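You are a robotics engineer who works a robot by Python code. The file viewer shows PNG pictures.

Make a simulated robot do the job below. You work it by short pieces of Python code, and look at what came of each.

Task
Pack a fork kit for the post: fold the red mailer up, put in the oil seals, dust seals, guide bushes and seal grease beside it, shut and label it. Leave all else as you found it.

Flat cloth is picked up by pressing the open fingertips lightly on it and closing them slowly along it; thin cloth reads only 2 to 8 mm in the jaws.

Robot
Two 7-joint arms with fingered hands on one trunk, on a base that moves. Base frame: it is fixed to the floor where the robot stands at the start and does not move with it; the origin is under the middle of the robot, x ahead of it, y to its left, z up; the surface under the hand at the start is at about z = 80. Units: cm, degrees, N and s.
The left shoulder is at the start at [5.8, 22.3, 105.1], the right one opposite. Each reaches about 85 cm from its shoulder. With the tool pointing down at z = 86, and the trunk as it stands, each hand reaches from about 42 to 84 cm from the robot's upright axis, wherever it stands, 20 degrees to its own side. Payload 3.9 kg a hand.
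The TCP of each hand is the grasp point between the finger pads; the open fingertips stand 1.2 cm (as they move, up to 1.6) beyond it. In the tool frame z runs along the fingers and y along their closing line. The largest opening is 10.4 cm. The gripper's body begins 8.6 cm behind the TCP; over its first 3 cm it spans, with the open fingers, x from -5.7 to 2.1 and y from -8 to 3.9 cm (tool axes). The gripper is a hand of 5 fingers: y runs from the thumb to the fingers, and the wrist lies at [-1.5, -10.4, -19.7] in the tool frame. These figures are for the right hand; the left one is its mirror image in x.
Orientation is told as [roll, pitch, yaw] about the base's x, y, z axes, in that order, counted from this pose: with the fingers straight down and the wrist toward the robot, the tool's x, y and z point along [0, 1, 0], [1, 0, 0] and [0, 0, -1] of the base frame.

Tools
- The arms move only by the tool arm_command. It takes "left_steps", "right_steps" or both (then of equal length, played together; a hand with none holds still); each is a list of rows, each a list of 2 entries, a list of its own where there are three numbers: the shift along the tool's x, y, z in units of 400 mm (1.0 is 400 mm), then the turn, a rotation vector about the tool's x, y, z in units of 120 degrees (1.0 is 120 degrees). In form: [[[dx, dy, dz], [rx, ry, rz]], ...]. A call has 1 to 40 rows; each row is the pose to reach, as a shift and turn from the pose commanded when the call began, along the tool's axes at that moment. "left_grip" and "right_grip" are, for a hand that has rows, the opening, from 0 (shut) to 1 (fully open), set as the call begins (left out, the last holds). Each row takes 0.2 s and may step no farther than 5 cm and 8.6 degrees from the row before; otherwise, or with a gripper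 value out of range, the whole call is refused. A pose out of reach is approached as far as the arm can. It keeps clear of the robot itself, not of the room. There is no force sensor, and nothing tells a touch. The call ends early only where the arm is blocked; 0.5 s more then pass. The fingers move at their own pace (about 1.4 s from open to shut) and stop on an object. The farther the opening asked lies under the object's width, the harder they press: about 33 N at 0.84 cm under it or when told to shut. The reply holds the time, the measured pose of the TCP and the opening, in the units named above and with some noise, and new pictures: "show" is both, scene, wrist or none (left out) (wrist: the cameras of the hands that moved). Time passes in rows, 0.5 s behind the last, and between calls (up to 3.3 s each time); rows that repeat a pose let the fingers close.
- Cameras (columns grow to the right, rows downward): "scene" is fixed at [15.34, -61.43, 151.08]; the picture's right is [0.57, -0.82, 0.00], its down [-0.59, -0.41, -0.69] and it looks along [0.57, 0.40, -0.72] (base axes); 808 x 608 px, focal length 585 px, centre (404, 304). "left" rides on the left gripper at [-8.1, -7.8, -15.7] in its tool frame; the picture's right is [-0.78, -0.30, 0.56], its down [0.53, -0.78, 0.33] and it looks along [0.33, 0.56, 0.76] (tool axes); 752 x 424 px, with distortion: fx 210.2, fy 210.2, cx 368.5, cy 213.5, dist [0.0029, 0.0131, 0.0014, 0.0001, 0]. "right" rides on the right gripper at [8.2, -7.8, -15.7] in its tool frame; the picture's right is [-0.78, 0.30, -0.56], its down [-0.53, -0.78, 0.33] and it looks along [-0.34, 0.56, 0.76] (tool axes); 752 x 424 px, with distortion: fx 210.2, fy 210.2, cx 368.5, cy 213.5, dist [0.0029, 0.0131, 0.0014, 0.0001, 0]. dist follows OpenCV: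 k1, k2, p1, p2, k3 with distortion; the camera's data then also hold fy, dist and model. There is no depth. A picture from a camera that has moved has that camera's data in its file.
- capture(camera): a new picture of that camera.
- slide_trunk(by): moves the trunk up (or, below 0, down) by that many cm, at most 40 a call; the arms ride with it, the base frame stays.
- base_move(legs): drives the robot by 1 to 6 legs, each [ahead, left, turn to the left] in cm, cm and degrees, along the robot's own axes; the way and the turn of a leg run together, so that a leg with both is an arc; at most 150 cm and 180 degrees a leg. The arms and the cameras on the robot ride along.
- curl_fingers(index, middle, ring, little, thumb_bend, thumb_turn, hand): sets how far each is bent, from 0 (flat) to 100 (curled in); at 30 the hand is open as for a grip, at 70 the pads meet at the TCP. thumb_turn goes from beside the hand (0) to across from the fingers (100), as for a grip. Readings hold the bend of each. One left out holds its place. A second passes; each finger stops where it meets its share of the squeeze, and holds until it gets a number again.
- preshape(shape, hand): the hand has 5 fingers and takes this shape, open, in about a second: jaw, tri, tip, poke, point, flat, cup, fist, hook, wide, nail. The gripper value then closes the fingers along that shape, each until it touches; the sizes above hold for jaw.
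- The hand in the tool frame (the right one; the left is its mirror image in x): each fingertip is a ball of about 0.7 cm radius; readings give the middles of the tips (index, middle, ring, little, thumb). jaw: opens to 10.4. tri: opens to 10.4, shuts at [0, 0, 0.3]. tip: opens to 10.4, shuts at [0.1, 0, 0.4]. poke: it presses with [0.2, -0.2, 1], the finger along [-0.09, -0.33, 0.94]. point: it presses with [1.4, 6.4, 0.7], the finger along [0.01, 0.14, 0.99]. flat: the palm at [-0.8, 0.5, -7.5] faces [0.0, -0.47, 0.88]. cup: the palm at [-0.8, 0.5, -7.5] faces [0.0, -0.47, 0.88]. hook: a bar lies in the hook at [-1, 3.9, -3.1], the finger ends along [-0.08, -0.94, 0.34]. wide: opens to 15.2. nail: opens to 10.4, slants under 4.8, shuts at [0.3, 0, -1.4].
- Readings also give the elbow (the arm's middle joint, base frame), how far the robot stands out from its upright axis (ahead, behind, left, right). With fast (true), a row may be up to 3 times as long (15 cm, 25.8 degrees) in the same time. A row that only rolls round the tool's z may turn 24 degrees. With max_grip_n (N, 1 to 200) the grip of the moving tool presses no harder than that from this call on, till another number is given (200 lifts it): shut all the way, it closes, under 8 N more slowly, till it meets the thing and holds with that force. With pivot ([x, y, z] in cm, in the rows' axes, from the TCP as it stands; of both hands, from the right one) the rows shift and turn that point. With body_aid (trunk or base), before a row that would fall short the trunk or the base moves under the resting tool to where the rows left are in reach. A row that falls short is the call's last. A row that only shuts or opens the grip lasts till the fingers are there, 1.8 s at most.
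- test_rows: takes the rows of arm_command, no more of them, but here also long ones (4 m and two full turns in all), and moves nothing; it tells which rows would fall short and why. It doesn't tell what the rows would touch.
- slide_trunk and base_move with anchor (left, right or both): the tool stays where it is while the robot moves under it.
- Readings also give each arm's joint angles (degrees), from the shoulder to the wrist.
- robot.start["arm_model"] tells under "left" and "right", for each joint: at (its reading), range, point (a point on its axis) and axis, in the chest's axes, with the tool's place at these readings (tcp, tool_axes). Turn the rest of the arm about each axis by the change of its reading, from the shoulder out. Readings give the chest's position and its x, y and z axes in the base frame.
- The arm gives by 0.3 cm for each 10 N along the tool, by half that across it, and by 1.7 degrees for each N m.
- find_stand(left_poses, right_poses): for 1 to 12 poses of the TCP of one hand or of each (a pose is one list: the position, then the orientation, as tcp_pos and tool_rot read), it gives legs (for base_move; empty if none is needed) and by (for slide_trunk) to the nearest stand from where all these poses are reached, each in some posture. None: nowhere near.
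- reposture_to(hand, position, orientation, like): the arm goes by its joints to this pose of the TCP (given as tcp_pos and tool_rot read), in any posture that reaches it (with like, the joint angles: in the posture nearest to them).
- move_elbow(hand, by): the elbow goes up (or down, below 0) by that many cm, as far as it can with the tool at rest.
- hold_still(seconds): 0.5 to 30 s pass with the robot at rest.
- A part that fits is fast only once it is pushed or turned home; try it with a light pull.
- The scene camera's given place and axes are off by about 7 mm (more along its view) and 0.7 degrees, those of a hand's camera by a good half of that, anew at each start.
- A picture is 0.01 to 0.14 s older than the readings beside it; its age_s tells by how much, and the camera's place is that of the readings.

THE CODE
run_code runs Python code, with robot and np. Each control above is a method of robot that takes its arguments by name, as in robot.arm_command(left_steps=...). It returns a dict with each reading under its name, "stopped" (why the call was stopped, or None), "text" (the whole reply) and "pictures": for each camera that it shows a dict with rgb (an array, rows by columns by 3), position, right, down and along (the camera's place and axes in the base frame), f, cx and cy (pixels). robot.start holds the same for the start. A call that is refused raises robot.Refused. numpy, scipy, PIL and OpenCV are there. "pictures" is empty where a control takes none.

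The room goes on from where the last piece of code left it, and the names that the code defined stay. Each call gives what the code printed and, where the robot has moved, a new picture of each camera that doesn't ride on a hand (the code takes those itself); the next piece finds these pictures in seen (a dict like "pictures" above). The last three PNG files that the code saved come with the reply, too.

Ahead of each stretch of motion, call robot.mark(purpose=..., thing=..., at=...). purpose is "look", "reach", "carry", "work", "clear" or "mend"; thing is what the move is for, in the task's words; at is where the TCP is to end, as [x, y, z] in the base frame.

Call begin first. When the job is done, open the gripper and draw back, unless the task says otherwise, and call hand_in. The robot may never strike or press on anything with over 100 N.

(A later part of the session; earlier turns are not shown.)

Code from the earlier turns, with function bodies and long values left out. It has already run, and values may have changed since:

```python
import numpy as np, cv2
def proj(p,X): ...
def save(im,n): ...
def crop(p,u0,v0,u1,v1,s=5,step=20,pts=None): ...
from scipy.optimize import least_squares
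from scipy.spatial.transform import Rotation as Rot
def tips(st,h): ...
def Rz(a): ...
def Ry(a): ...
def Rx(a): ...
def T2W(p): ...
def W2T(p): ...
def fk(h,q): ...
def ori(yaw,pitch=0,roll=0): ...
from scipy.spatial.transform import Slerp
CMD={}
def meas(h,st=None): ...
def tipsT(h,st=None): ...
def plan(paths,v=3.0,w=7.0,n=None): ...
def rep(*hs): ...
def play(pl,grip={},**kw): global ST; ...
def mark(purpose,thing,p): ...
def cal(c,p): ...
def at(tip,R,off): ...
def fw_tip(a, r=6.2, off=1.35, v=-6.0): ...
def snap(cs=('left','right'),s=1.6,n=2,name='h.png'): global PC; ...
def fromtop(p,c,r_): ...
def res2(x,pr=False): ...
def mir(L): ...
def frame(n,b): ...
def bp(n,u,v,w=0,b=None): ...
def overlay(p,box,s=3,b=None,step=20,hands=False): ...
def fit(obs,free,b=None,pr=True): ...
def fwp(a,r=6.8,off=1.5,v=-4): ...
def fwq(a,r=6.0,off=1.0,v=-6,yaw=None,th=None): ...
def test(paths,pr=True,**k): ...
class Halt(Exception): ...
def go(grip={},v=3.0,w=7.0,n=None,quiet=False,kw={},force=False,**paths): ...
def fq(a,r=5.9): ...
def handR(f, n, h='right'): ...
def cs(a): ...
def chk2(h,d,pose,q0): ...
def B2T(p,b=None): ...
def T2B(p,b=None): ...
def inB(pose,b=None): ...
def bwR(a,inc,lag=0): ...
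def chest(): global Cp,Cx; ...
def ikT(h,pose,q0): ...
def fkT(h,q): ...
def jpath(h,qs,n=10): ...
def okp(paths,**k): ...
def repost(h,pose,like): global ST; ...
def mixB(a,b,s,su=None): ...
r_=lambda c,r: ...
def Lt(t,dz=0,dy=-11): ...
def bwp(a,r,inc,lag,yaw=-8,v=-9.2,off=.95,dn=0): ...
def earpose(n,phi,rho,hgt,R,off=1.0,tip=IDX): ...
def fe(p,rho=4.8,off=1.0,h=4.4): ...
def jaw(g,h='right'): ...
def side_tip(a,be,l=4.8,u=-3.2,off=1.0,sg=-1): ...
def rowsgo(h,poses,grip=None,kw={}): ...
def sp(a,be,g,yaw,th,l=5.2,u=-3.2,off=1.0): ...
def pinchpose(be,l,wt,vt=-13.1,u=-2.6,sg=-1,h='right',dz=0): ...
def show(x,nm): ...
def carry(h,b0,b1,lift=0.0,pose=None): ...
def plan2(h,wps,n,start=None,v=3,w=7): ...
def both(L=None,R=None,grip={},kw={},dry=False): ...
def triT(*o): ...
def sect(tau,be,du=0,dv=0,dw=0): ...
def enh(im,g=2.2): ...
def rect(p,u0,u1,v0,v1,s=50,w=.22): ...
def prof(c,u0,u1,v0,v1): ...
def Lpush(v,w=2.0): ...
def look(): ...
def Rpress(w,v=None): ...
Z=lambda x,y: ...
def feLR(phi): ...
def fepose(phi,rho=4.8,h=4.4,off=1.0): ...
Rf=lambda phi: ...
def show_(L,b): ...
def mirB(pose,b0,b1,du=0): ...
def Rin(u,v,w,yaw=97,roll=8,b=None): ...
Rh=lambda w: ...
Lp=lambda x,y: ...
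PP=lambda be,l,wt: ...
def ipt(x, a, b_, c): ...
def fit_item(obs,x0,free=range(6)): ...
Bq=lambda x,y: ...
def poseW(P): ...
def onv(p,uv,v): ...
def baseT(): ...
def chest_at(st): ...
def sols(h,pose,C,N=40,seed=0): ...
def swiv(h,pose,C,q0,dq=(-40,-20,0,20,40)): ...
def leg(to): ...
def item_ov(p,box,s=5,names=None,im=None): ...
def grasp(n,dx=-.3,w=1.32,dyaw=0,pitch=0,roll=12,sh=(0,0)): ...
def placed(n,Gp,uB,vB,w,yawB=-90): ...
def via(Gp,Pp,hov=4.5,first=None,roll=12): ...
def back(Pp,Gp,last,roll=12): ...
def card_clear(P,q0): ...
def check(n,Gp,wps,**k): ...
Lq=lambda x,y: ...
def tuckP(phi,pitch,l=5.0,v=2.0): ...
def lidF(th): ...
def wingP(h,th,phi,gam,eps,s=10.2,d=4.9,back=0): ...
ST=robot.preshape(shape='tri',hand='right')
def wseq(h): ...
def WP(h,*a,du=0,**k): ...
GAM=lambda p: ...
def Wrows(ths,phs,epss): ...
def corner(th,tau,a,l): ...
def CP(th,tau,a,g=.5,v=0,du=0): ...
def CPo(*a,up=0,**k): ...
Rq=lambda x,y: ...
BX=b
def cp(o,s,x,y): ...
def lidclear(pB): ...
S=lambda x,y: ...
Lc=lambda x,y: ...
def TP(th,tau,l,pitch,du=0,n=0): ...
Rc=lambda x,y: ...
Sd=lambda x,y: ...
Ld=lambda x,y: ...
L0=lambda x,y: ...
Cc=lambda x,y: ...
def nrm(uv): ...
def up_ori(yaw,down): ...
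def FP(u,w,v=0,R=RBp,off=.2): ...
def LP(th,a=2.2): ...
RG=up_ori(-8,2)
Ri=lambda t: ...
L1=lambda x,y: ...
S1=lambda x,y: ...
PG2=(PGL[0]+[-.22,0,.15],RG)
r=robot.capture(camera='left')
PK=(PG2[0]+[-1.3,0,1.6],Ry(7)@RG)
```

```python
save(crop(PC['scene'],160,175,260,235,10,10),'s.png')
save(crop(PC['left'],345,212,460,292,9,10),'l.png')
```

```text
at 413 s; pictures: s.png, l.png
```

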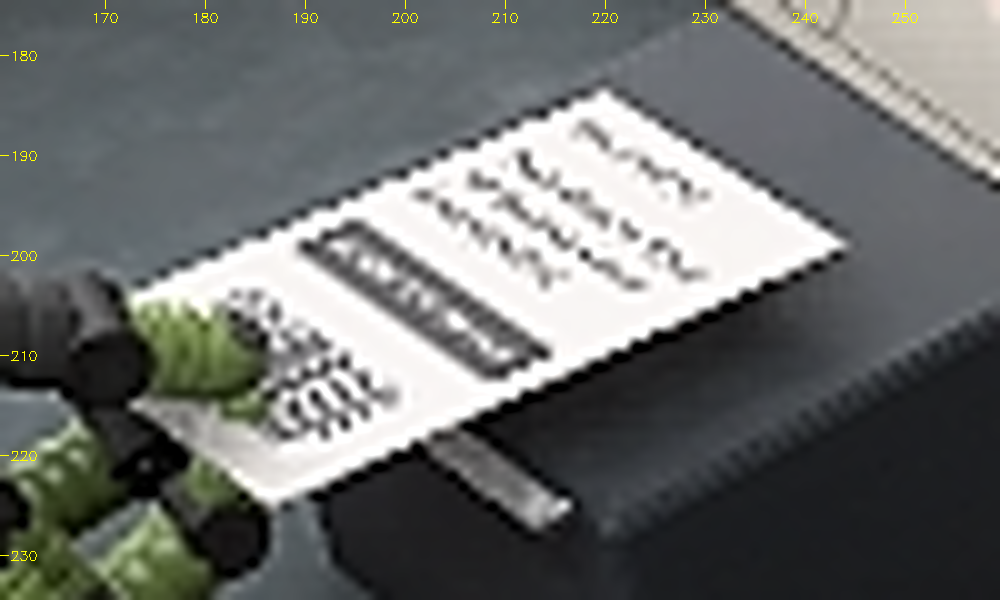

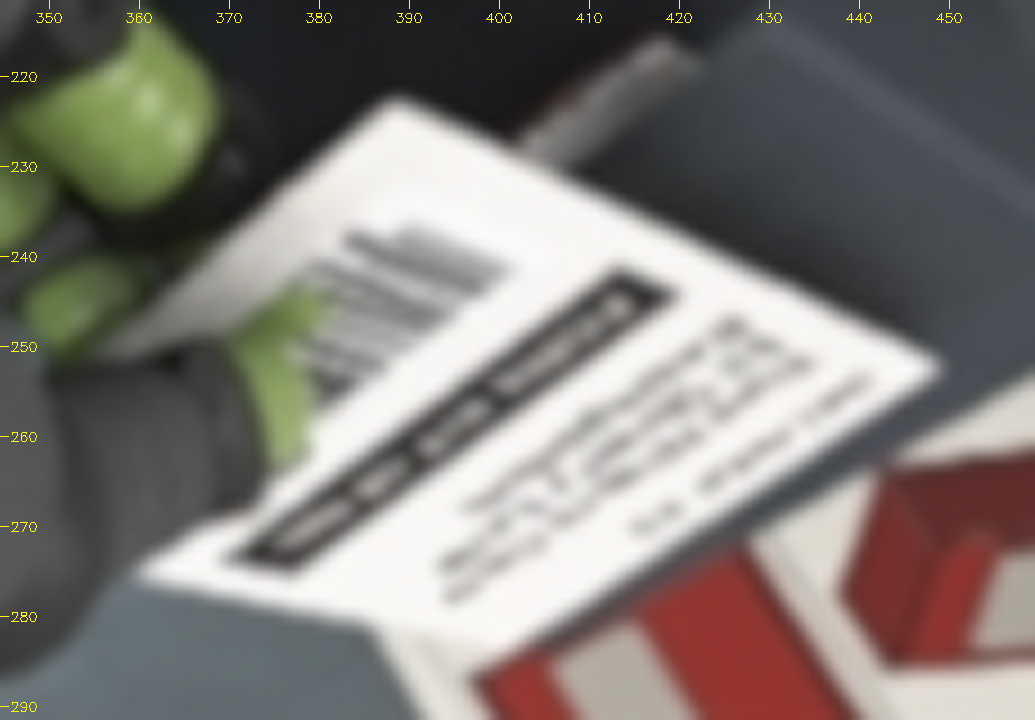

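```python
LL,LW=11.6,7.75
LC={'FL':(-LL/2,LW/2),'FR':(-LL/2,-LW/2),'BL':(LL/2,LW/2),'BR':(LL/2,-LW/2)}
def labpose(x): return np.array(x[:3]),Rz(x[3])@Ry(x[4])@Rx(x[5])
def fitlab(obs,x0,bias={}):
    def f(x):
        c,R=labpose(x)
        return np.concatenate([proj(PC[cam],T2W(c+R@np.r_[LC[k] if isinstance(k,str) else k,0]))+bias.get(cam,0)-np.array(uv) for cam,k,uv in obs])
    s=least_squares(f,x0);print(s.x.round(2),s.fun.round(1));return s.x
S2=lambda x,y:cp((160,175),10,x,y);L2=lambda x,y:cp((345,212),9,x,y)
obs=[('scene','BL',S2(603,88)),('scene','BR',S2(850,245)),('scene','FR',S2(275,506)),('left','FL',L2(397,92)),('left','BL',L2(946,368)),('left','BR',L2(510,648))]
for bias in ({},{'left':np.array([3.5,1.5]),'scene':np.array([.4,1.4])}):
    x=fitlab(obs,[0,54.4,8.7,0,5,0],bias)
    c,R=labpose(x);p,Q=meas('left')
    Lt=(Q.T@(c-p),Q.T@R);print('in tool',Lt[0].round(2),Lt[1].round(3), 'pinch in label',(R.T@(tipsT('left')[[0,1,4]]-c).T).T.round(2))
```

```text
[-0.05 54.26  9.1  -0.74  3.5  -1.65] [ 1.  -2.   0.8 -1.2 -0.5 -1.1 -0.8 -0.3  0.1 -0.4 -1.3 -1.1]
in tool [-0.37 -0.84  4.67] [[-0.13 -0.99 -0.01]
 [-0.1   0.03 -0.99]
 [ 0.99 -0.12 -0.1 ]] pinch in label [[-4.26  1.   -0.7 ]
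 [-4.55 -0.78 -0.7 ]
 [-4.5   0.19  0.44]]
[-0.28 54.16  9.08 -0.76  4.   -3.05] [ 0.8  0.9  0.4  0.9 -1.2  0.6 -0.4  0.3  1.2 -0.2  0.6  0.6]
in tool [-0.23 -0.79  4.46] [[-0.12 -0.99 -0.04]
 [-0.09  0.05 -0.99]
 [ 0.99 -0.12 -0.1 ]] pinch in label [[-4.03  1.12 -0.67]
 [-4.31 -0.66 -0.71]
 [-4.27  0.29  0.45]]
at 413 s; pictures: none, as the robot has not moved
```

```python
Rl=Lt[1].copy()
x=(fitlab(obs,[0,54.4,8.7,0,5,0])+fitlab(obs,[0,54.4,8.7,0,5,0],bias))/2
c,R=labpose(x);p,Q=meas('left');Lt=(Q.T@(c-p),Q.T@R)
WL=8.12
def labP(alpha,h=0,du=0,dv=0,yaw=0,roll=0):
    R=Rz(yaw)@Ry(alpha)@Rx(roll);far=np.array([5.85+du,-1.93+dv,WL+h]);c=far-R[:,0]*LL/2
    Q=R@Lt[1].T;return inB((c-Q@Lt[0],Q))
PH=labP(23,1.3)
PK=CMD['left']
sl=Slerp([0,1],Rot.from_matrix([PK[1],PH[1]]));Ri=lambda t:sl([t])[0].as_matrix()
wl=[(PK[0]+[-1.0,-2.5,2.6],Ri(.05)),(np.array([-4.5,32,15.]),Ri(.4)),(PH[0]+[-1.3,14,2.0],Ri(.9)),(PH[0]+[-.3,4,.7],PH[1]),PH]
plL=plan({'left':wl},3.6,7)['left']
for P in plL:
    c=P[0]+P[1]@Lt[0];R=P[1]@Lt[1]
    X=T2B(np.array([c+R@np.r_[LC[k],0] for k in ('BL','BR')]))
    print(P[0].round(1),X.round(1).tolist(),T2B(P[0]+P[1]@[0,4.2,-3]).round(1))
test({'left':wl},v=3.6,w=7)
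```

```text
[-0.05 54.26  9.1  -0.74  3.5  -1.65] [ 1.  -2.   0.8 -1.2 -0.5 -1.1 -0.8 -0.3  0.1 -0.4 -1.3 -1.1]
[-0.28 54.16  9.08 -0.76  4.   -3.05] [ 0.8  0.9  0.4  0.9 -1.2  0.6 -0.4  0.3  1.2 -0.2  0.6  0.6]
[-5.5 53.2 10.6] [[6.1, 63.5, 10.1], [5.2, 55.8, 10.3]] [-8.2 62.   6.9]
[-5.8 50.3 12.3] [[5.4, 60.8, 11.6], [4.6, 53.1, 11.8]] [-8.9 59.1  8.7]
[-5.7 47.  13.2] [[5.2, 57.5, 12.3], [4.4, 49.8, 12.6]] [-9.3 55.8  9.7]
[-5.5 43.7 13.9] [[5.0, 54.2, 12.8], [4.3, 46.5, 13.0]] [-9.5 52.4 10.5]
[-5.2 40.3 14.4] [[4.8, 50.9, 13.1], [4.2, 43.2, 13.3]] [-9.7 49.  11.1]
[-5.  36.8 14.8] [[4.7, 47.5, 13.3], [4.1, 39.8, 13.5]] [-9.8 45.6 11.5]
[-4.6 33.4 15. ] [[4.6, 44.2, 13.3], [4.1, 36.4, 13.5]] [-9.9 42.1 11.8]
[-4.3 30.  15. ] [[4.6, 40.8, 13.1], [4.1, 33.1, 13.3]] [-10.   38.6  11.9]
[-3.7 26.6 15.1] [[4.7, 37.4, 12.9], [4.2, 29.7, 13.1]] [-9.9 35.2 12. ]
[-3.1 23.2 15.1] [[4.9, 34.1, 12.8], [4.5, 26.3, 12.9]] [-9.7 31.7 12.2]
[-2.3 19.8 15.1] [[5.2, 30.7, 12.6], [4.9, 23.0, 12.7]] [-9.3 28.3 12.3]
[-1.6 16.5 15.1] [[5.5, 27.4, 12.4], [5.3, 19.6, 12.5]] [-9.  24.8 12.4]
[-0.8 13.1 15.1] [[5.8, 24.0, 12.2], [5.6, 16.3, 12.3]] [-8.7 21.4 12.5]
[-0.1  9.7 15.1] [[6.1, 20.7, 12.0], [5.9, 12.9, 12.1]] [-8.4 17.9 12.6]
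[ 0.5  6.3 15.2] [[6.2, 17.3, 11.8], [6.1, 9.6, 11.9]] [-8.2 14.5 12.7]
[ 0.9  2.9 15.1] [[6.2, 13.9, 11.6], [6.1, 6.2, 11.6]] [-8.2 11.  12.7]
[ 1.2 -0.5 14.6] [[6.1, 10.6, 11.0], [6.1, 2.8, 11.1]] [-8.3  7.6 12.3]
[ 1.5 -3.9 14.1] [[6.0, 7.2, 10.4], [6.0, -0.6, 10.4]] [-8.3  4.2 11.8]
[ 1.8 -7.3 13.5] [[5.9, 3.8, 9.8], [5.9, -3.9, 9.8]] [-8.4  0.8 11.2]
[ 2.  -9.1 13.2] [[5.9, 1.9, 9.4], [5.9, -5.8, 9.4]] [-8.5 -1.1 10.9]
20 rows: every row is in reach
at 413 s; pictures: scene
```

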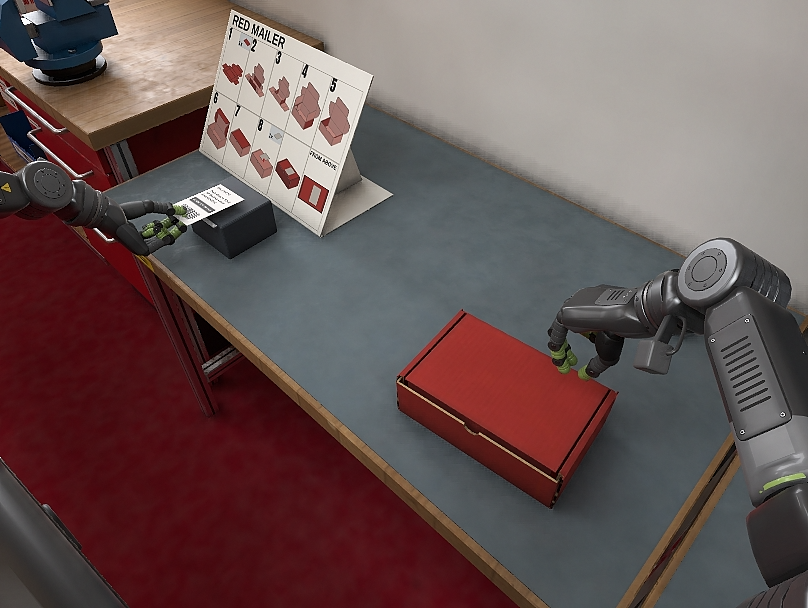

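```python
mark('carry','label',PH[0])
both(L=plL)
print(ST['left_fingertips']);rep('right')
snap(n=3)
save(crop(PC['scene'],370,290,640,510,4,20),'s.png')
```

```text
left tcp [ 2.   -9.11 13.38] rpy [   3.1   61.5 -178.5] err [0.05 0.02 0.23] 0.1 open 0.0 q [ 102    4 -107   96 -108   70   91] elbow [-16.  19.  40.]
[[-0.87, 0.33, 0.38], [0.8, 0.27, 0.4], [2.53, -0.37, -6.6], [3.69, -0.64, -7.13], [0.02, -0.7, 0.18]]
right tcp [  9.51 -13.76  13.79] rpy [ 0.2  0.1 91. ] err [ 0.13 -0.01 -0.21] 0.2 open 0.83 q [ 85  30 -80  64 112 -71 -58] elbow [-14. -41.  33.]
at 418 s; pictures: scene, h.png, s.png
```

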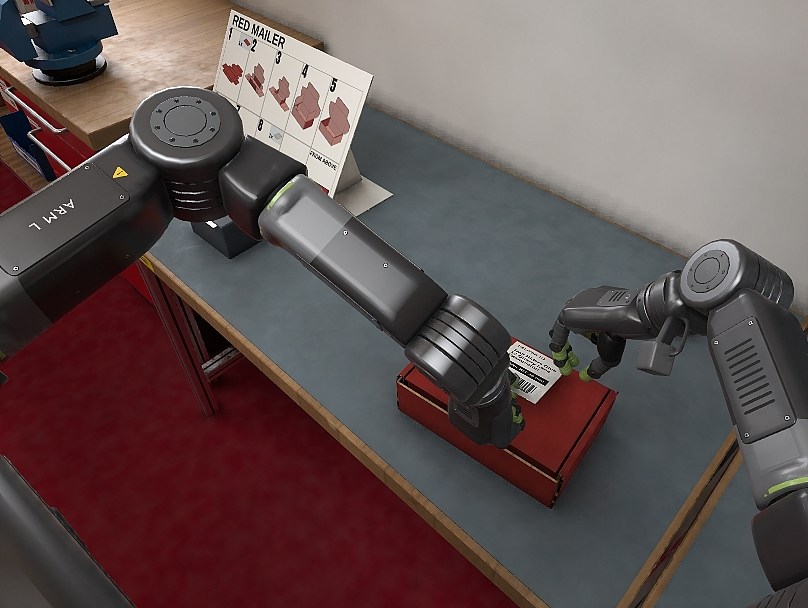

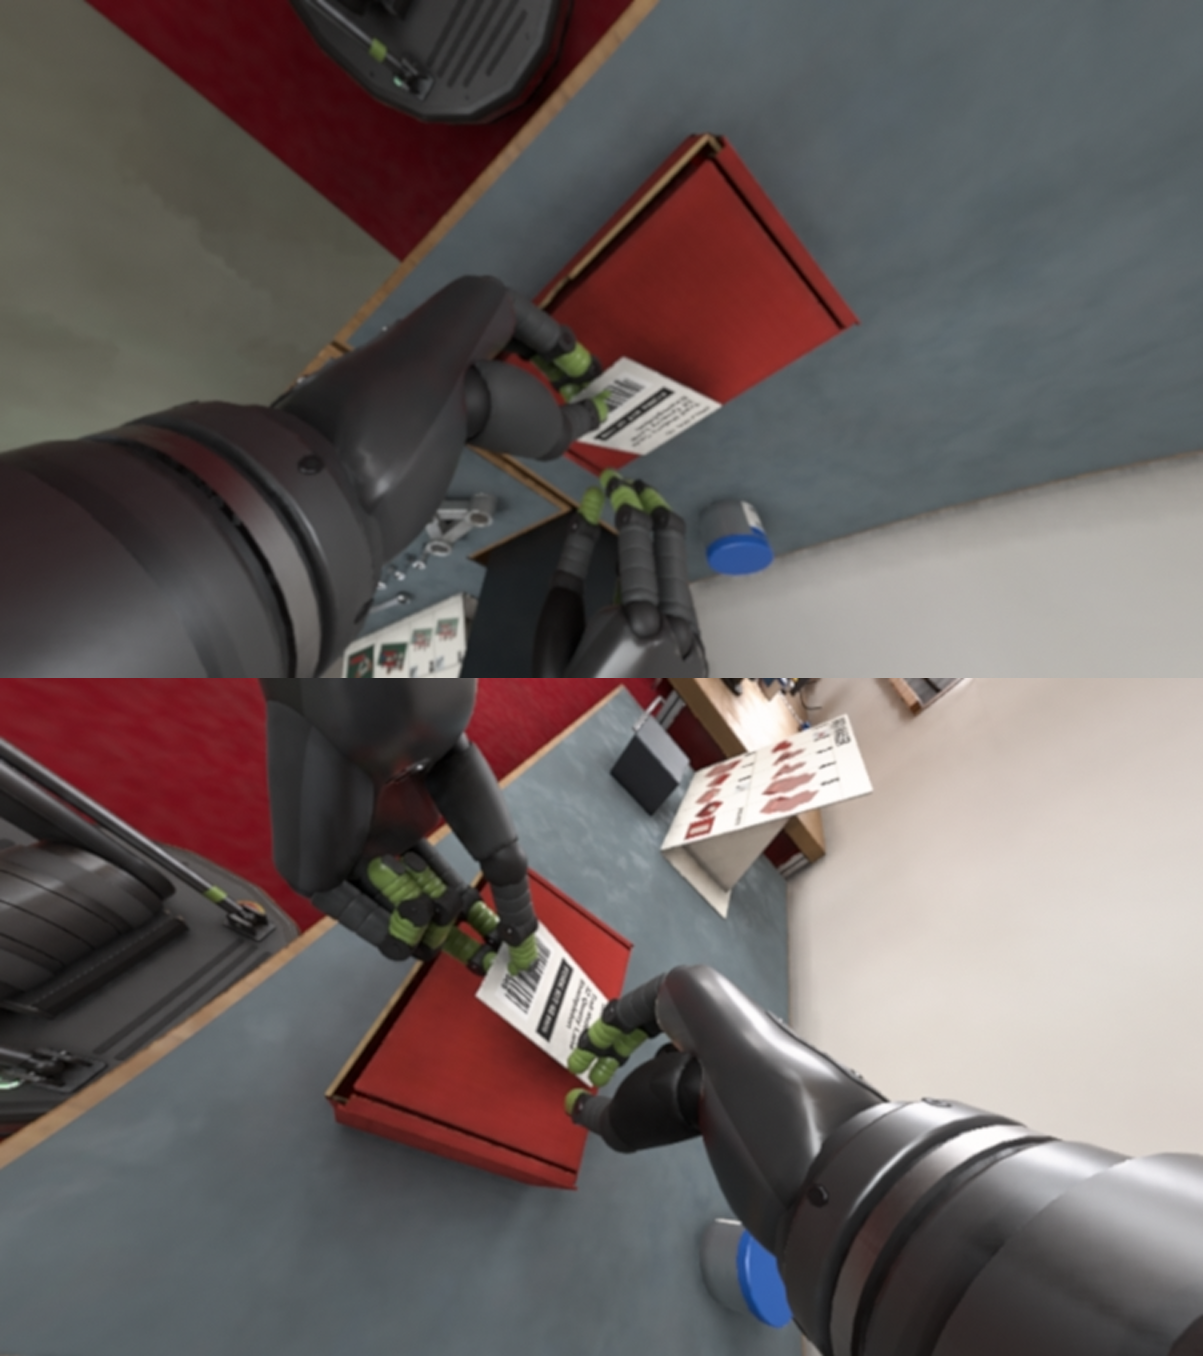

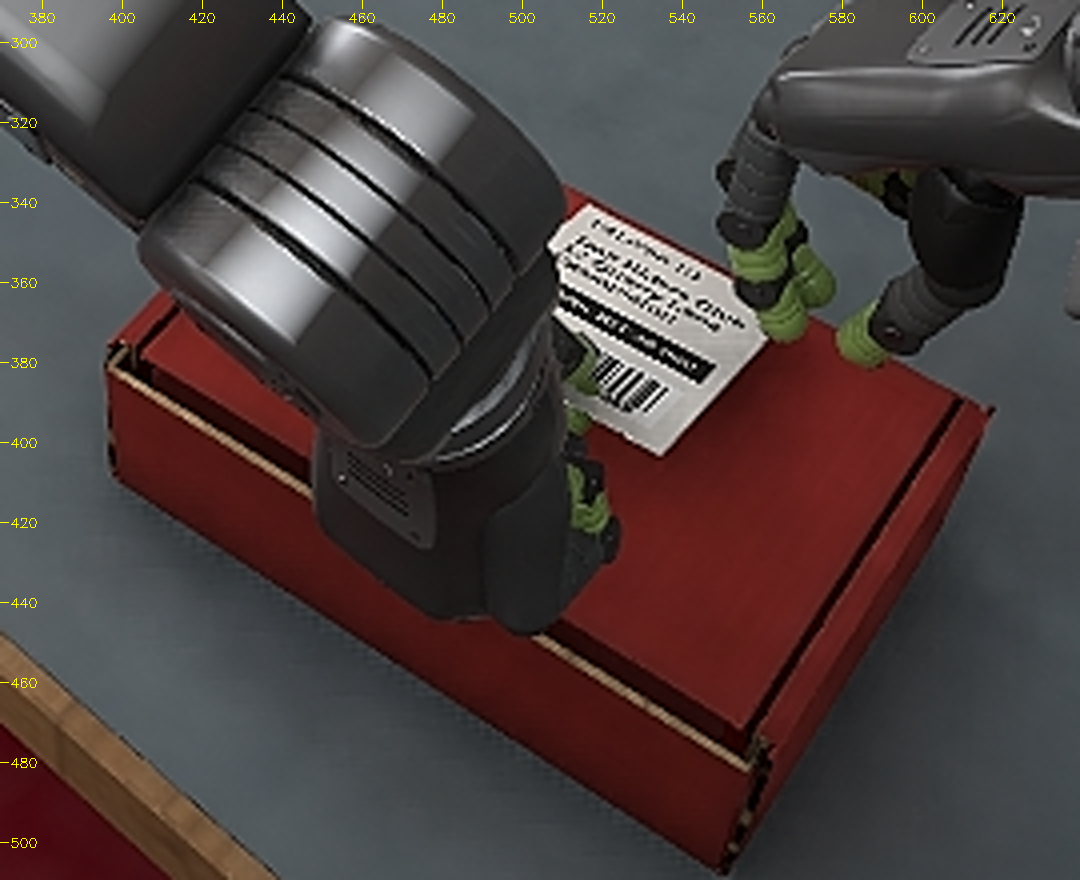

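```python
save(crop(PC['left'],325,70,550,310,4,20),'l.png')
save(crop(PC['right'],195,95,410,330,4,20),'r.png')
```

```text
at 418 s; pictures: l.png, r.png
```

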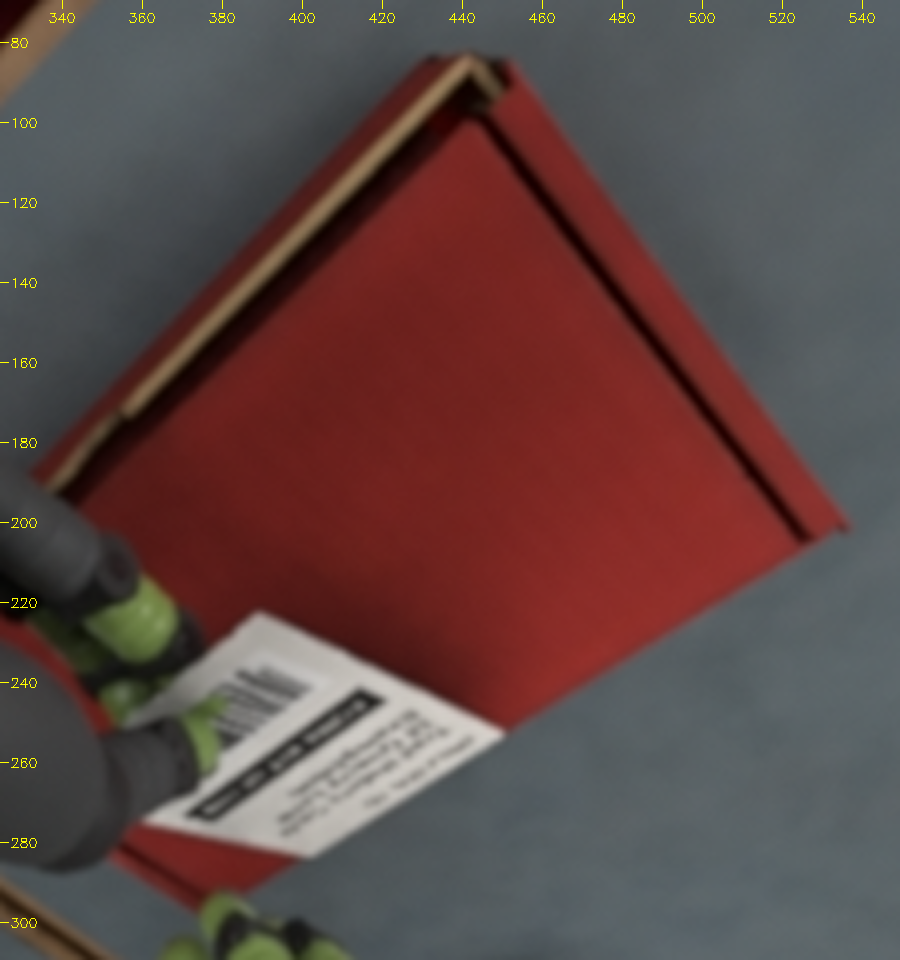

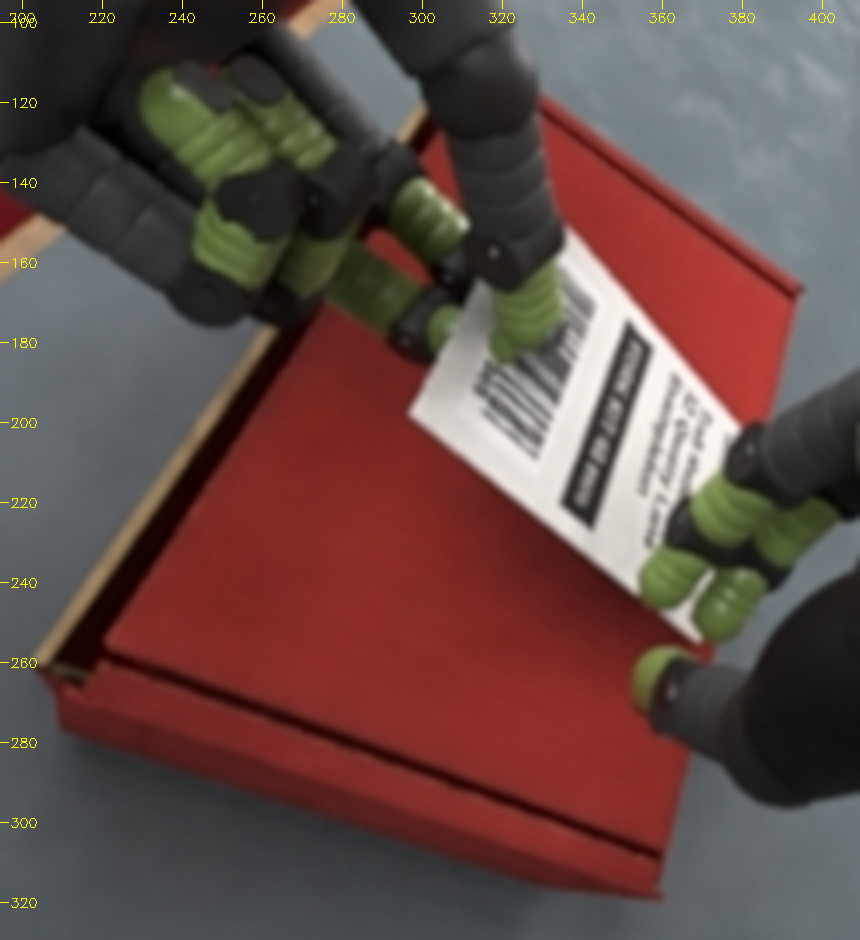

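```python
L3=lambda x,y:cp((325,70),4,x,y);R3=lambda x,y:cp((195,95),4,x,y)
ob={'scene':[('oR',7.8,-19.8,S(996,410)),('lid',30.35,10.95,S(140,357)),('lid',30.35,-10.95,S(745,730)),('oL',-7.85,19.85,S(107,347)),('oR',-7.85,-19.85,S(773,748)),('lid',15.45,-10.95,S(958,399))],
'left':[('oL',7.8,19.85,L3(851,528)),('oL',-7.85,19.85,L3(510,58)),('lid',30.35,10.95,L3(468,115)),('lid',15.45,10.95,L3(803,543)),('fw',-15.42,1.0,L3(125,412))],
'right':[('oL',7.8,19.85,R3(804,288)),('lid',30.35,-10.95,R3(101,648)),('lid',15.45,-10.95,R3(662,852)),('oR',7.8,-19.85,R3(664,893)),('oR',-7.85,-19.85,R3(52,692))]}
ol=[('scene','BL',S(587,205)),('scene','FR',S(661,457)),('left','FL',L3(259,609)),('left','BL',L3(509,734)),('left','BR',L3(312,858)),('right','FR',R3(407,413)),('right','BR',R3(703,647))]
bias={}
for c_ in ob:
    r=np.array([np.array(uv)-proj(PC[c_],T2W(bp(n,u,v,0,BX))) for n,u,v,uv in ob[c_]]);bias[c_]=r.mean(0);print(c_,r.round(1).tolist())
p,Q=meas('left');c=p+Q@Lt[0];R=Q@Lt[1]
print('pred',{k:T2B(c+R@np.r_[LC[k],0]).round(2).tolist() for k in LC})
for bs in ({},bias):
    x=fitlab(ol,[*c,6,23,0],bs);c2,R2=labpose(x)
    print({k:T2B(c2+R2@np.r_[LC[k],0]).round(2).tolist() for k in LC})
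print(T2B(bp('lid',30.35,0,0,BX)),T2B(bp('lid',15.45,0,0,BX)))
```

```text
scene [[1.3, 2.6], [-1.5, -0.2], [0.4, 0.5], [-1.9, 0.2], [0.8, -1.4], [0.3, 1.7]]
left [[4.3, -2.2], [7.8, -1.6], [5.3, -1.3], [3.9, -1.8], [5.5, -0.8]]
right [[0.2, -1.0], [4.8, -3.7], [1.1, -3.3], [0.8, -3.8], [5.8, -2.0]]
pred {'FL': [-4.78, 1.97, 14.17], 'FR': [-4.79, -5.78, 14.18], 'BL': [5.9, 1.95, 9.64], 'BR': [5.89, -5.8, 9.66]}
[ 6.63 -8.53 11.78  6.59 22.08 -0.28] [-0.3 -2.4 -0.6 -2.9 -0.4 -0.6 -0.4 -0.7 -0.6 -0.2 -1.1  1.  -0.5  1.1]
{'FL': [-4.59, 2.31, 13.95], 'FR': [-4.51, -5.44, 13.98], 'BL': [6.16, 2.4, 9.59], 'BR': [6.24, -5.35, 9.62]}
[ 6.45 -8.92 11.94  6.23 22.64 -0.95] [ 1.4  0.2  1.3 -0.9  0.3  0.1  0.9 -1.1  1.2 -0.3 -1.8 -0.9  0.2  0.6]
{'FL': [-4.78, 1.97, 14.11], 'FR': [-4.72, -5.78, 14.23], 'BL': [5.92, 1.99, 9.65], 'BR': [5.99, -5.76, 9.77]}
[-7.45  0.    7.89] [7.45 0.   8.02]
at 418 s; pictures: none, as the robot has not moved
```

```python
PL=labP(21,0,du=-.05);PL=(PL[0]+[-.05,0,-.25],PL[1])
RRp=Ry(-7)@ori(97,1)
IR=np.array(ST['right_fingertips'])[0];print(IR)
offR=np.array([-.13,0,.21])
def RP(u,v,w,R=None):
    P=inB(at([u,v,w],RRp if R is None else R,IR));return P[0]+offR,P[1]
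Ppin=RP(5.15,-1.7,9.2)
wr=[RP(4.9,-2.6,11.8),RP(5.15,-1.7,10.0)]
plR=plan2('right',wr,7)+plan2('right',[Ppin],3,start=wr[-1])
plL=plan2('left',[PL],6)
tp=np.array(ST['right_fingertips'])[[0,1,4]]
print(T2B(Ppin[0]-offR+tp@Ppin[1].T).round(2))
both(L=plL,R=plR,dry=True)
mark('carry','label (lay its far edge on the lid and pin it)',PL[0])
both(L=plL,R=plR)
print(T2B(tipsT('right')).round(2));print(T2B(tipsT('left')).round(2))
snap(n=3)
save(crop(PC['scene'],440,300,640,460,5,20),'s.png')
```

```text
[0.83 1.09 0.28]
[[ 5.15 -1.7   9.2 ]
 [ 6.83 -1.46  9.28]
 [ 6.33 -3.71  9.34]]
10 rows ok
left tcp [ 1.71 -9.06 11.38] rpy [   2.6   63.1 -178.8] err [-0.02  0.1   0.12] 0.4 open 0.0 q [  99    4 -110   96 -113   68   94] elbow [-16.  18.  40.]
right tcp [12.08 -9.28  9.73] rpy [ -6.8   2.  102.8] err [ 0.24 -0.17 -0.09] 0.3 open 0.82 q [ 82  19 -80  50 110 -70 -76] elbow [-13. -35.  31.]
[[ 5.32 -1.82  9.16]
 [ 6.92 -1.64  9.4 ]
 [ 8.05 -3.11 15.55]
 [ 9.02 -3.05 16.35]
 [ 6.42 -3.89  9.46]]
[[ -3.81  -0.79  10.96]
 [ -4.08  -2.43  11.  ]
 [-10.11  -3.25  14.74]
 [-10.6   -4.35  15.25]
 [ -3.69  -1.46  11.91]]
at 421 s; pictures: scene, h.png, s.png
```

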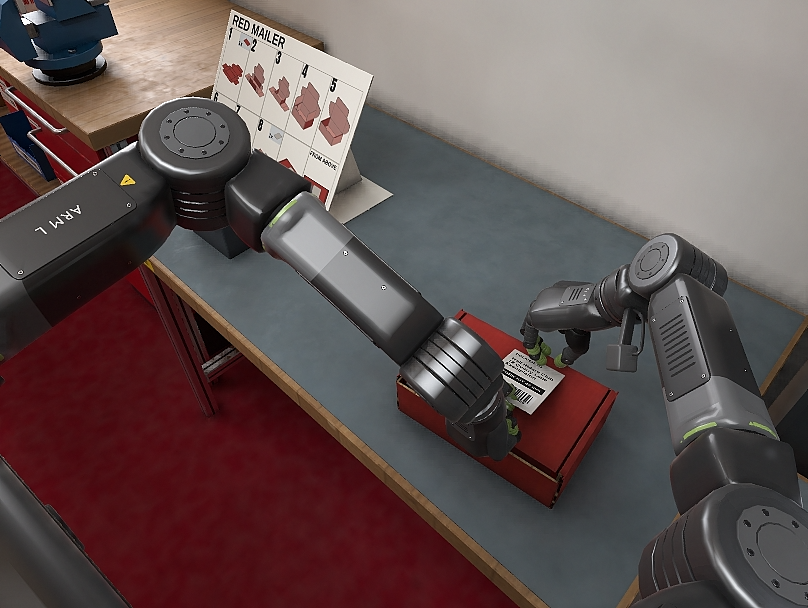

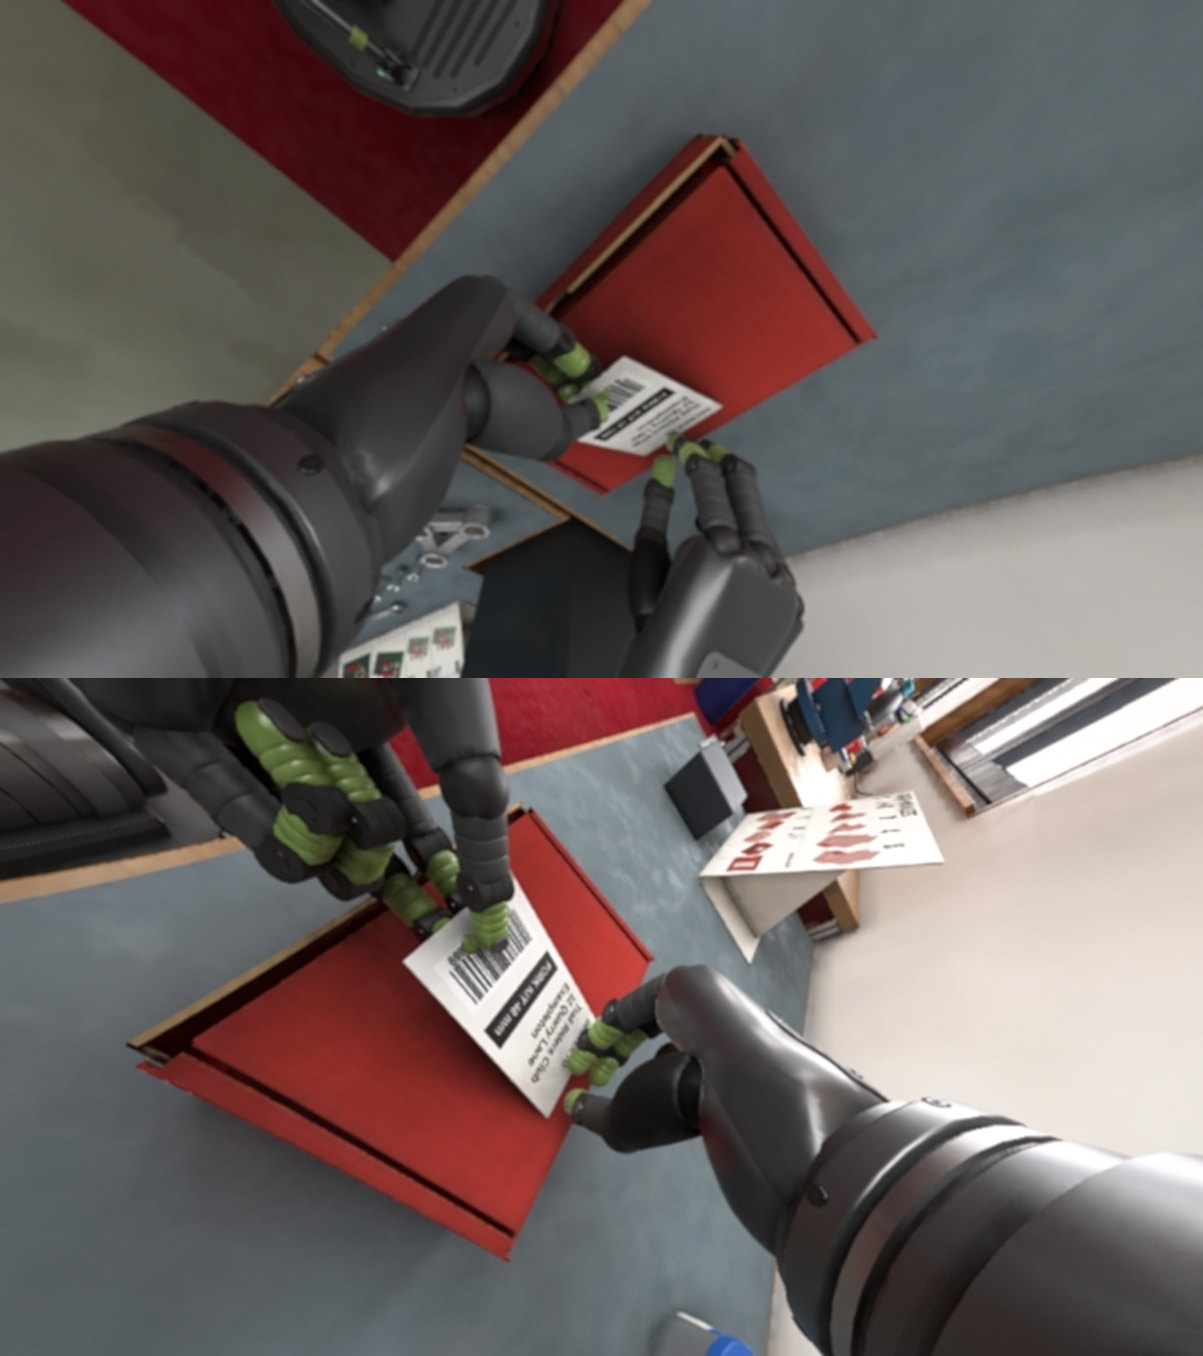

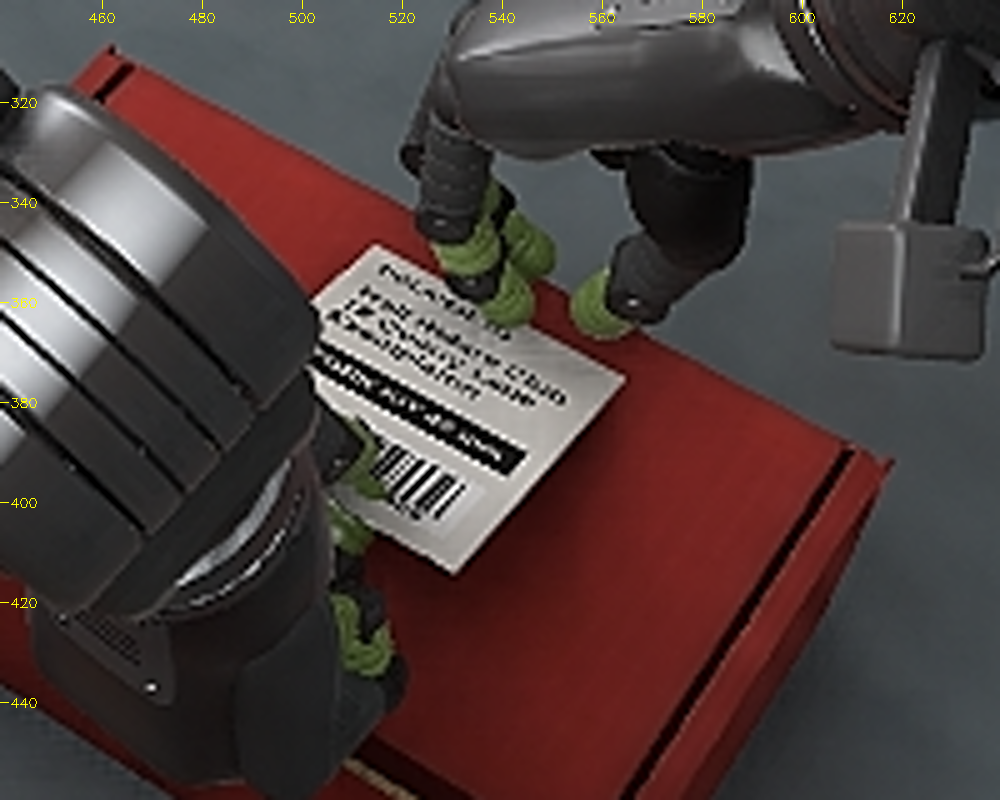

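```python
RB=Rz(BX['yaw']);Pl=CMD['left'];Pr=CMD['right']
dl=[[0,0,.15],[0,0,.3],[-.3,0,.3],[-.9,0,.1],[-1.5,0,-.15],[-2.1,0,-.35],[-2.8,0,-.5],[-3.8,0,-.5],[-5,0,-.3],[-5.8,0,0]]
dr=[[-.15,0,-.18],[-.2,0,-.22],[-.2,0,-.25],[-.22,0,-.28],[-.24,0,-.32],[-.26,0,-.36],[-.28,0,-.42],[-.3,0,-.46],[-.3,0,-.48],[-.3,0,-.48]]
plL=[(Pl[0]+RB@np.array(d),Pl[1]) for d in dl];plR=[(Pr[0]+RB@np.array(d),Pr[1]) for d in dr]
mark('clear','label (let its near end down on the lid)',plL[-1][0])
both(L=plL,R=plR,grip={'left':.12})
print(T2B(tipsT('right')).round(2));print(T2B(tipsT('left')).round(2))
snap(n=3)
save(crop(PC['scene'],440,300,640,460,5,20),'s.png')
```

```text
left tcp [-4.1  -9.75 11.33] rpy [   2.9   63.2 -178.7] err [-0.07  0.03  0.07] 0.3 open 1.19 q [  99    3 -109  106 -116   74  105] elbow [-16.  18.  39.]
right tcp [11.76 -9.29  9.42] rpy [ -7.    1.9 102.7] err [ 0.23 -0.15  0.08] 0.2 open 0.77 q [ 82  19 -80  51 109 -70 -75] elbow [-13. -35.  31.]
[[ 4.82 -1.83  8.89]
 [ 6.61 -1.61  9.09]
 [ 7.72 -3.1  15.25]
 [ 8.68 -3.05 16.05]
 [ 5.99 -4.09  9.18]]
[[-10.14  -0.67   9.91]
 [-10.35  -2.5   10.09]
 [-14.82  -3.4   14.5 ]
 [-15.56  -4.46  14.94]
 [ -8.97  -1.76  12.54]]
at 423 s; pictures: scene, h.png, s.png
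```

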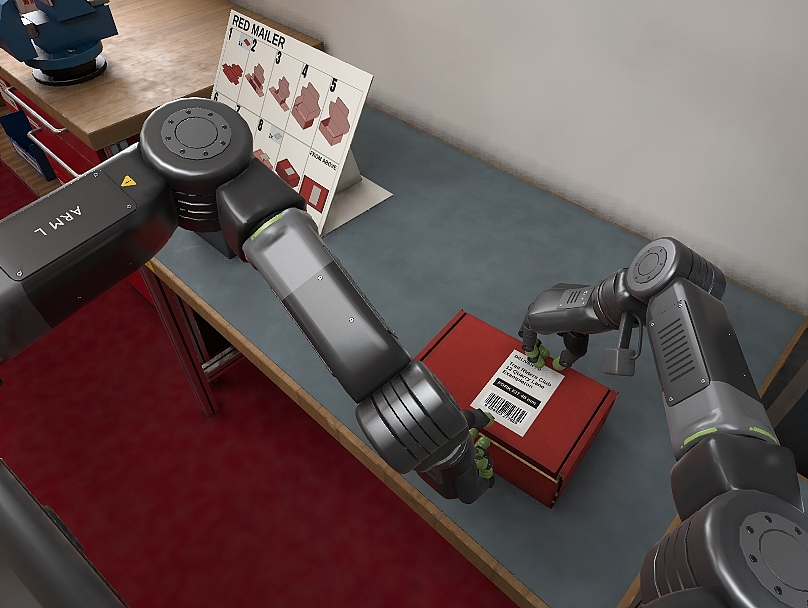

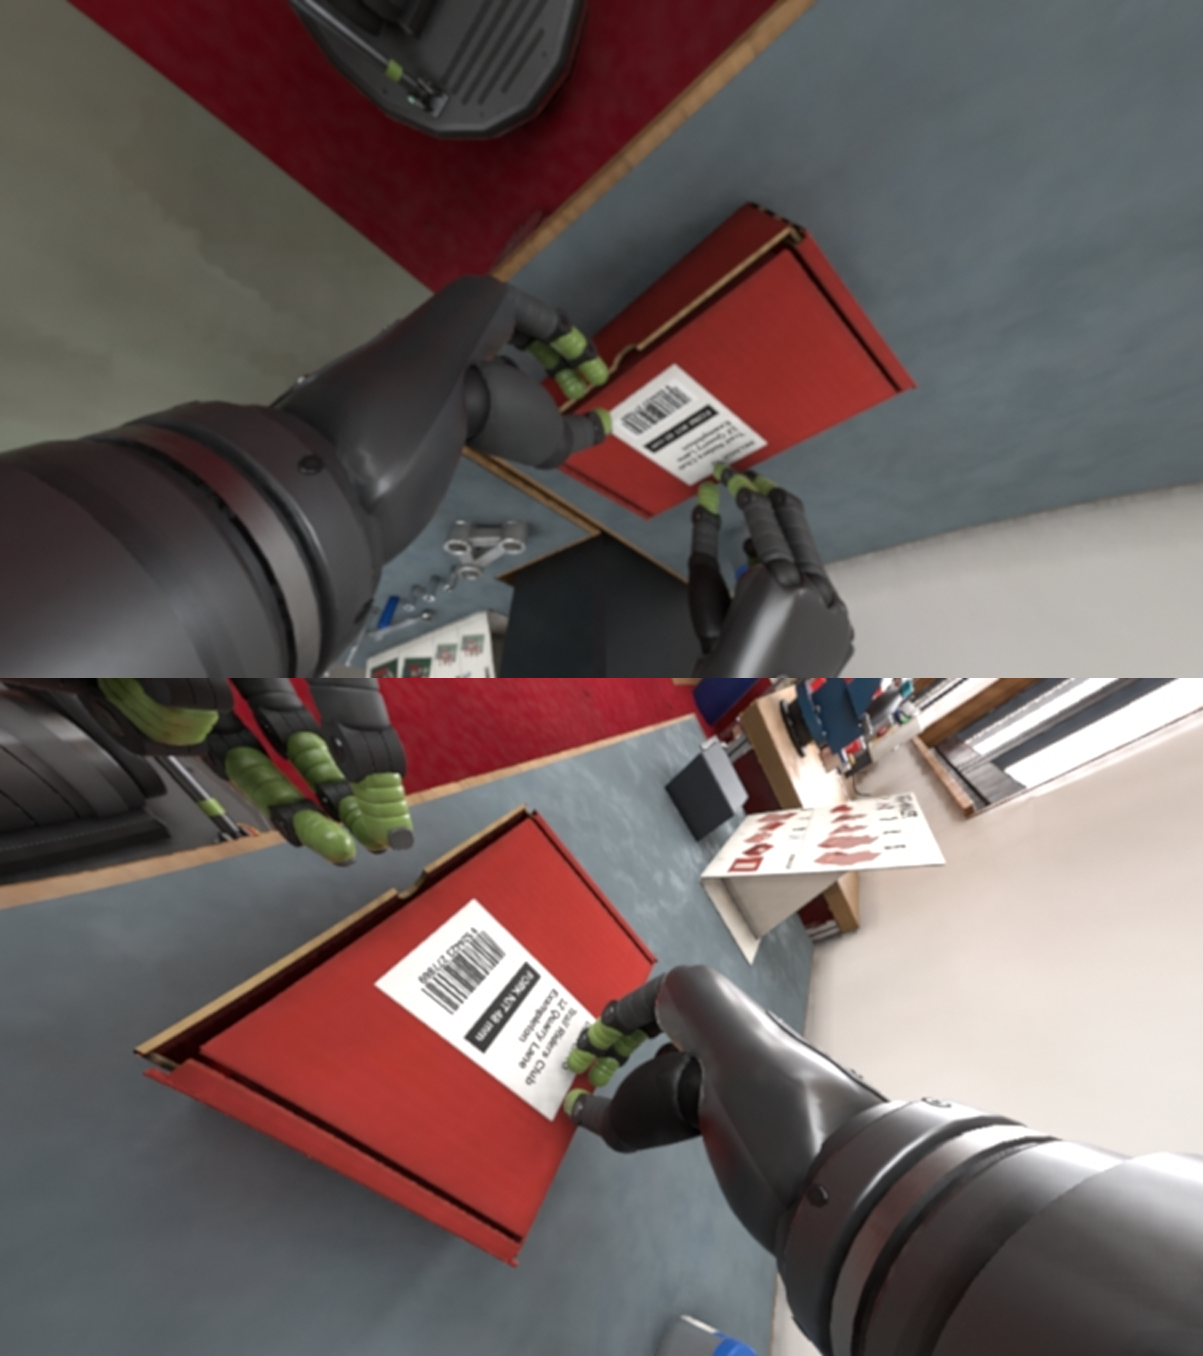

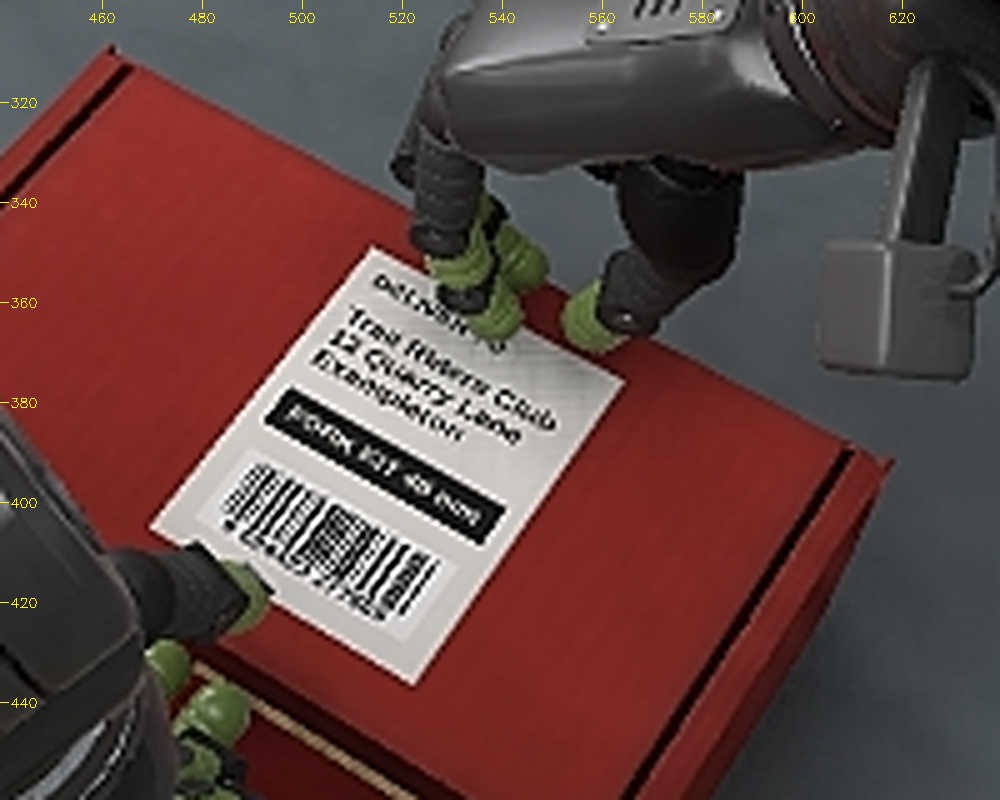

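```python
S5=lambda x,y:cp((440,300),5,x,y)
src=np.float32([S5(128,63),S5(847,448),S(745,730),S(140,357)]);dst=np.float32([(7.45,10.95),(7.45,-10.95),(-7.45,-10.95),(-7.45,10.95)])
Hm=cv2.getPerspectiveTransform(src,dst)
LABB=cv2.perspectiveTransform(np.float32([[S5(372,245),S5(626,380),S5(414,686),S5(149,526)]]),Hm)[0];print(LABB.round(2),LABB.mean(0).round(2))
Pl=CMD['left'];Pr=CMD['right']
Rrest=Rz(-20)@Pl[1]
wl=[(Pl[0]+[-2.5,3,3.5],Pl[1]),(np.array([-10.,8,19]),Rz(-8)@Pl[1]),(np.array([-11.,24,21]),Rrest)]
plL=plan({'left':wl},3.6,7)['left']
plR=[Pr]*3+plan2('right',[(Pr[0]+RB@[-4.8,0,-.02],Pr[1])],len(plL)-3)
print(len(plL))
both(L=plL,R=plR,dry=True)
mark('work','label (smooth it down)',plR[-1][0])
both(L=plL,R=plR,grip={'left':1.0},kw={'max_grip_n':200})
print(T2B(tipsT('right')).round(2))
snap(('right',),n=3)
save(crop(PC['scene'],370,290,640,510,4,20),'s.png')
```

```text
[[ 5.85  2.09]
 [ 5.94 -5.45]
 [-5.66 -5.55]
 [-5.68  2.04]] [ 0.11 -1.72]
12
12 rows ok
left tcp [-10.99  24.09  20.88] rpy [  3.   63.4 161.7] err [ 0.01  0.09 -0.12] 0.3 open 9.63 q [ 119   84 -112  136  -96   67   28] elbow [-46.  48.  38.]
right tcp [ 6.77 -9.69  9.3 ] rpy [ -6.6   2.1 102.8] err [ 0.01 -0.03 -0.02] 0.5 open 0.81 q [ 80  28 -81  70 106 -66 -65] elbow [-14. -40.  30.]
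[[-0.14 -1.6   8.72]
 [ 1.6  -1.48  8.96]
 [ 2.75 -2.94 15.11]
 [ 3.72 -2.88 15.91]
 [ 0.98 -3.95  9.06]]
at 431 s; pictures: scene, h.png, s.png
```

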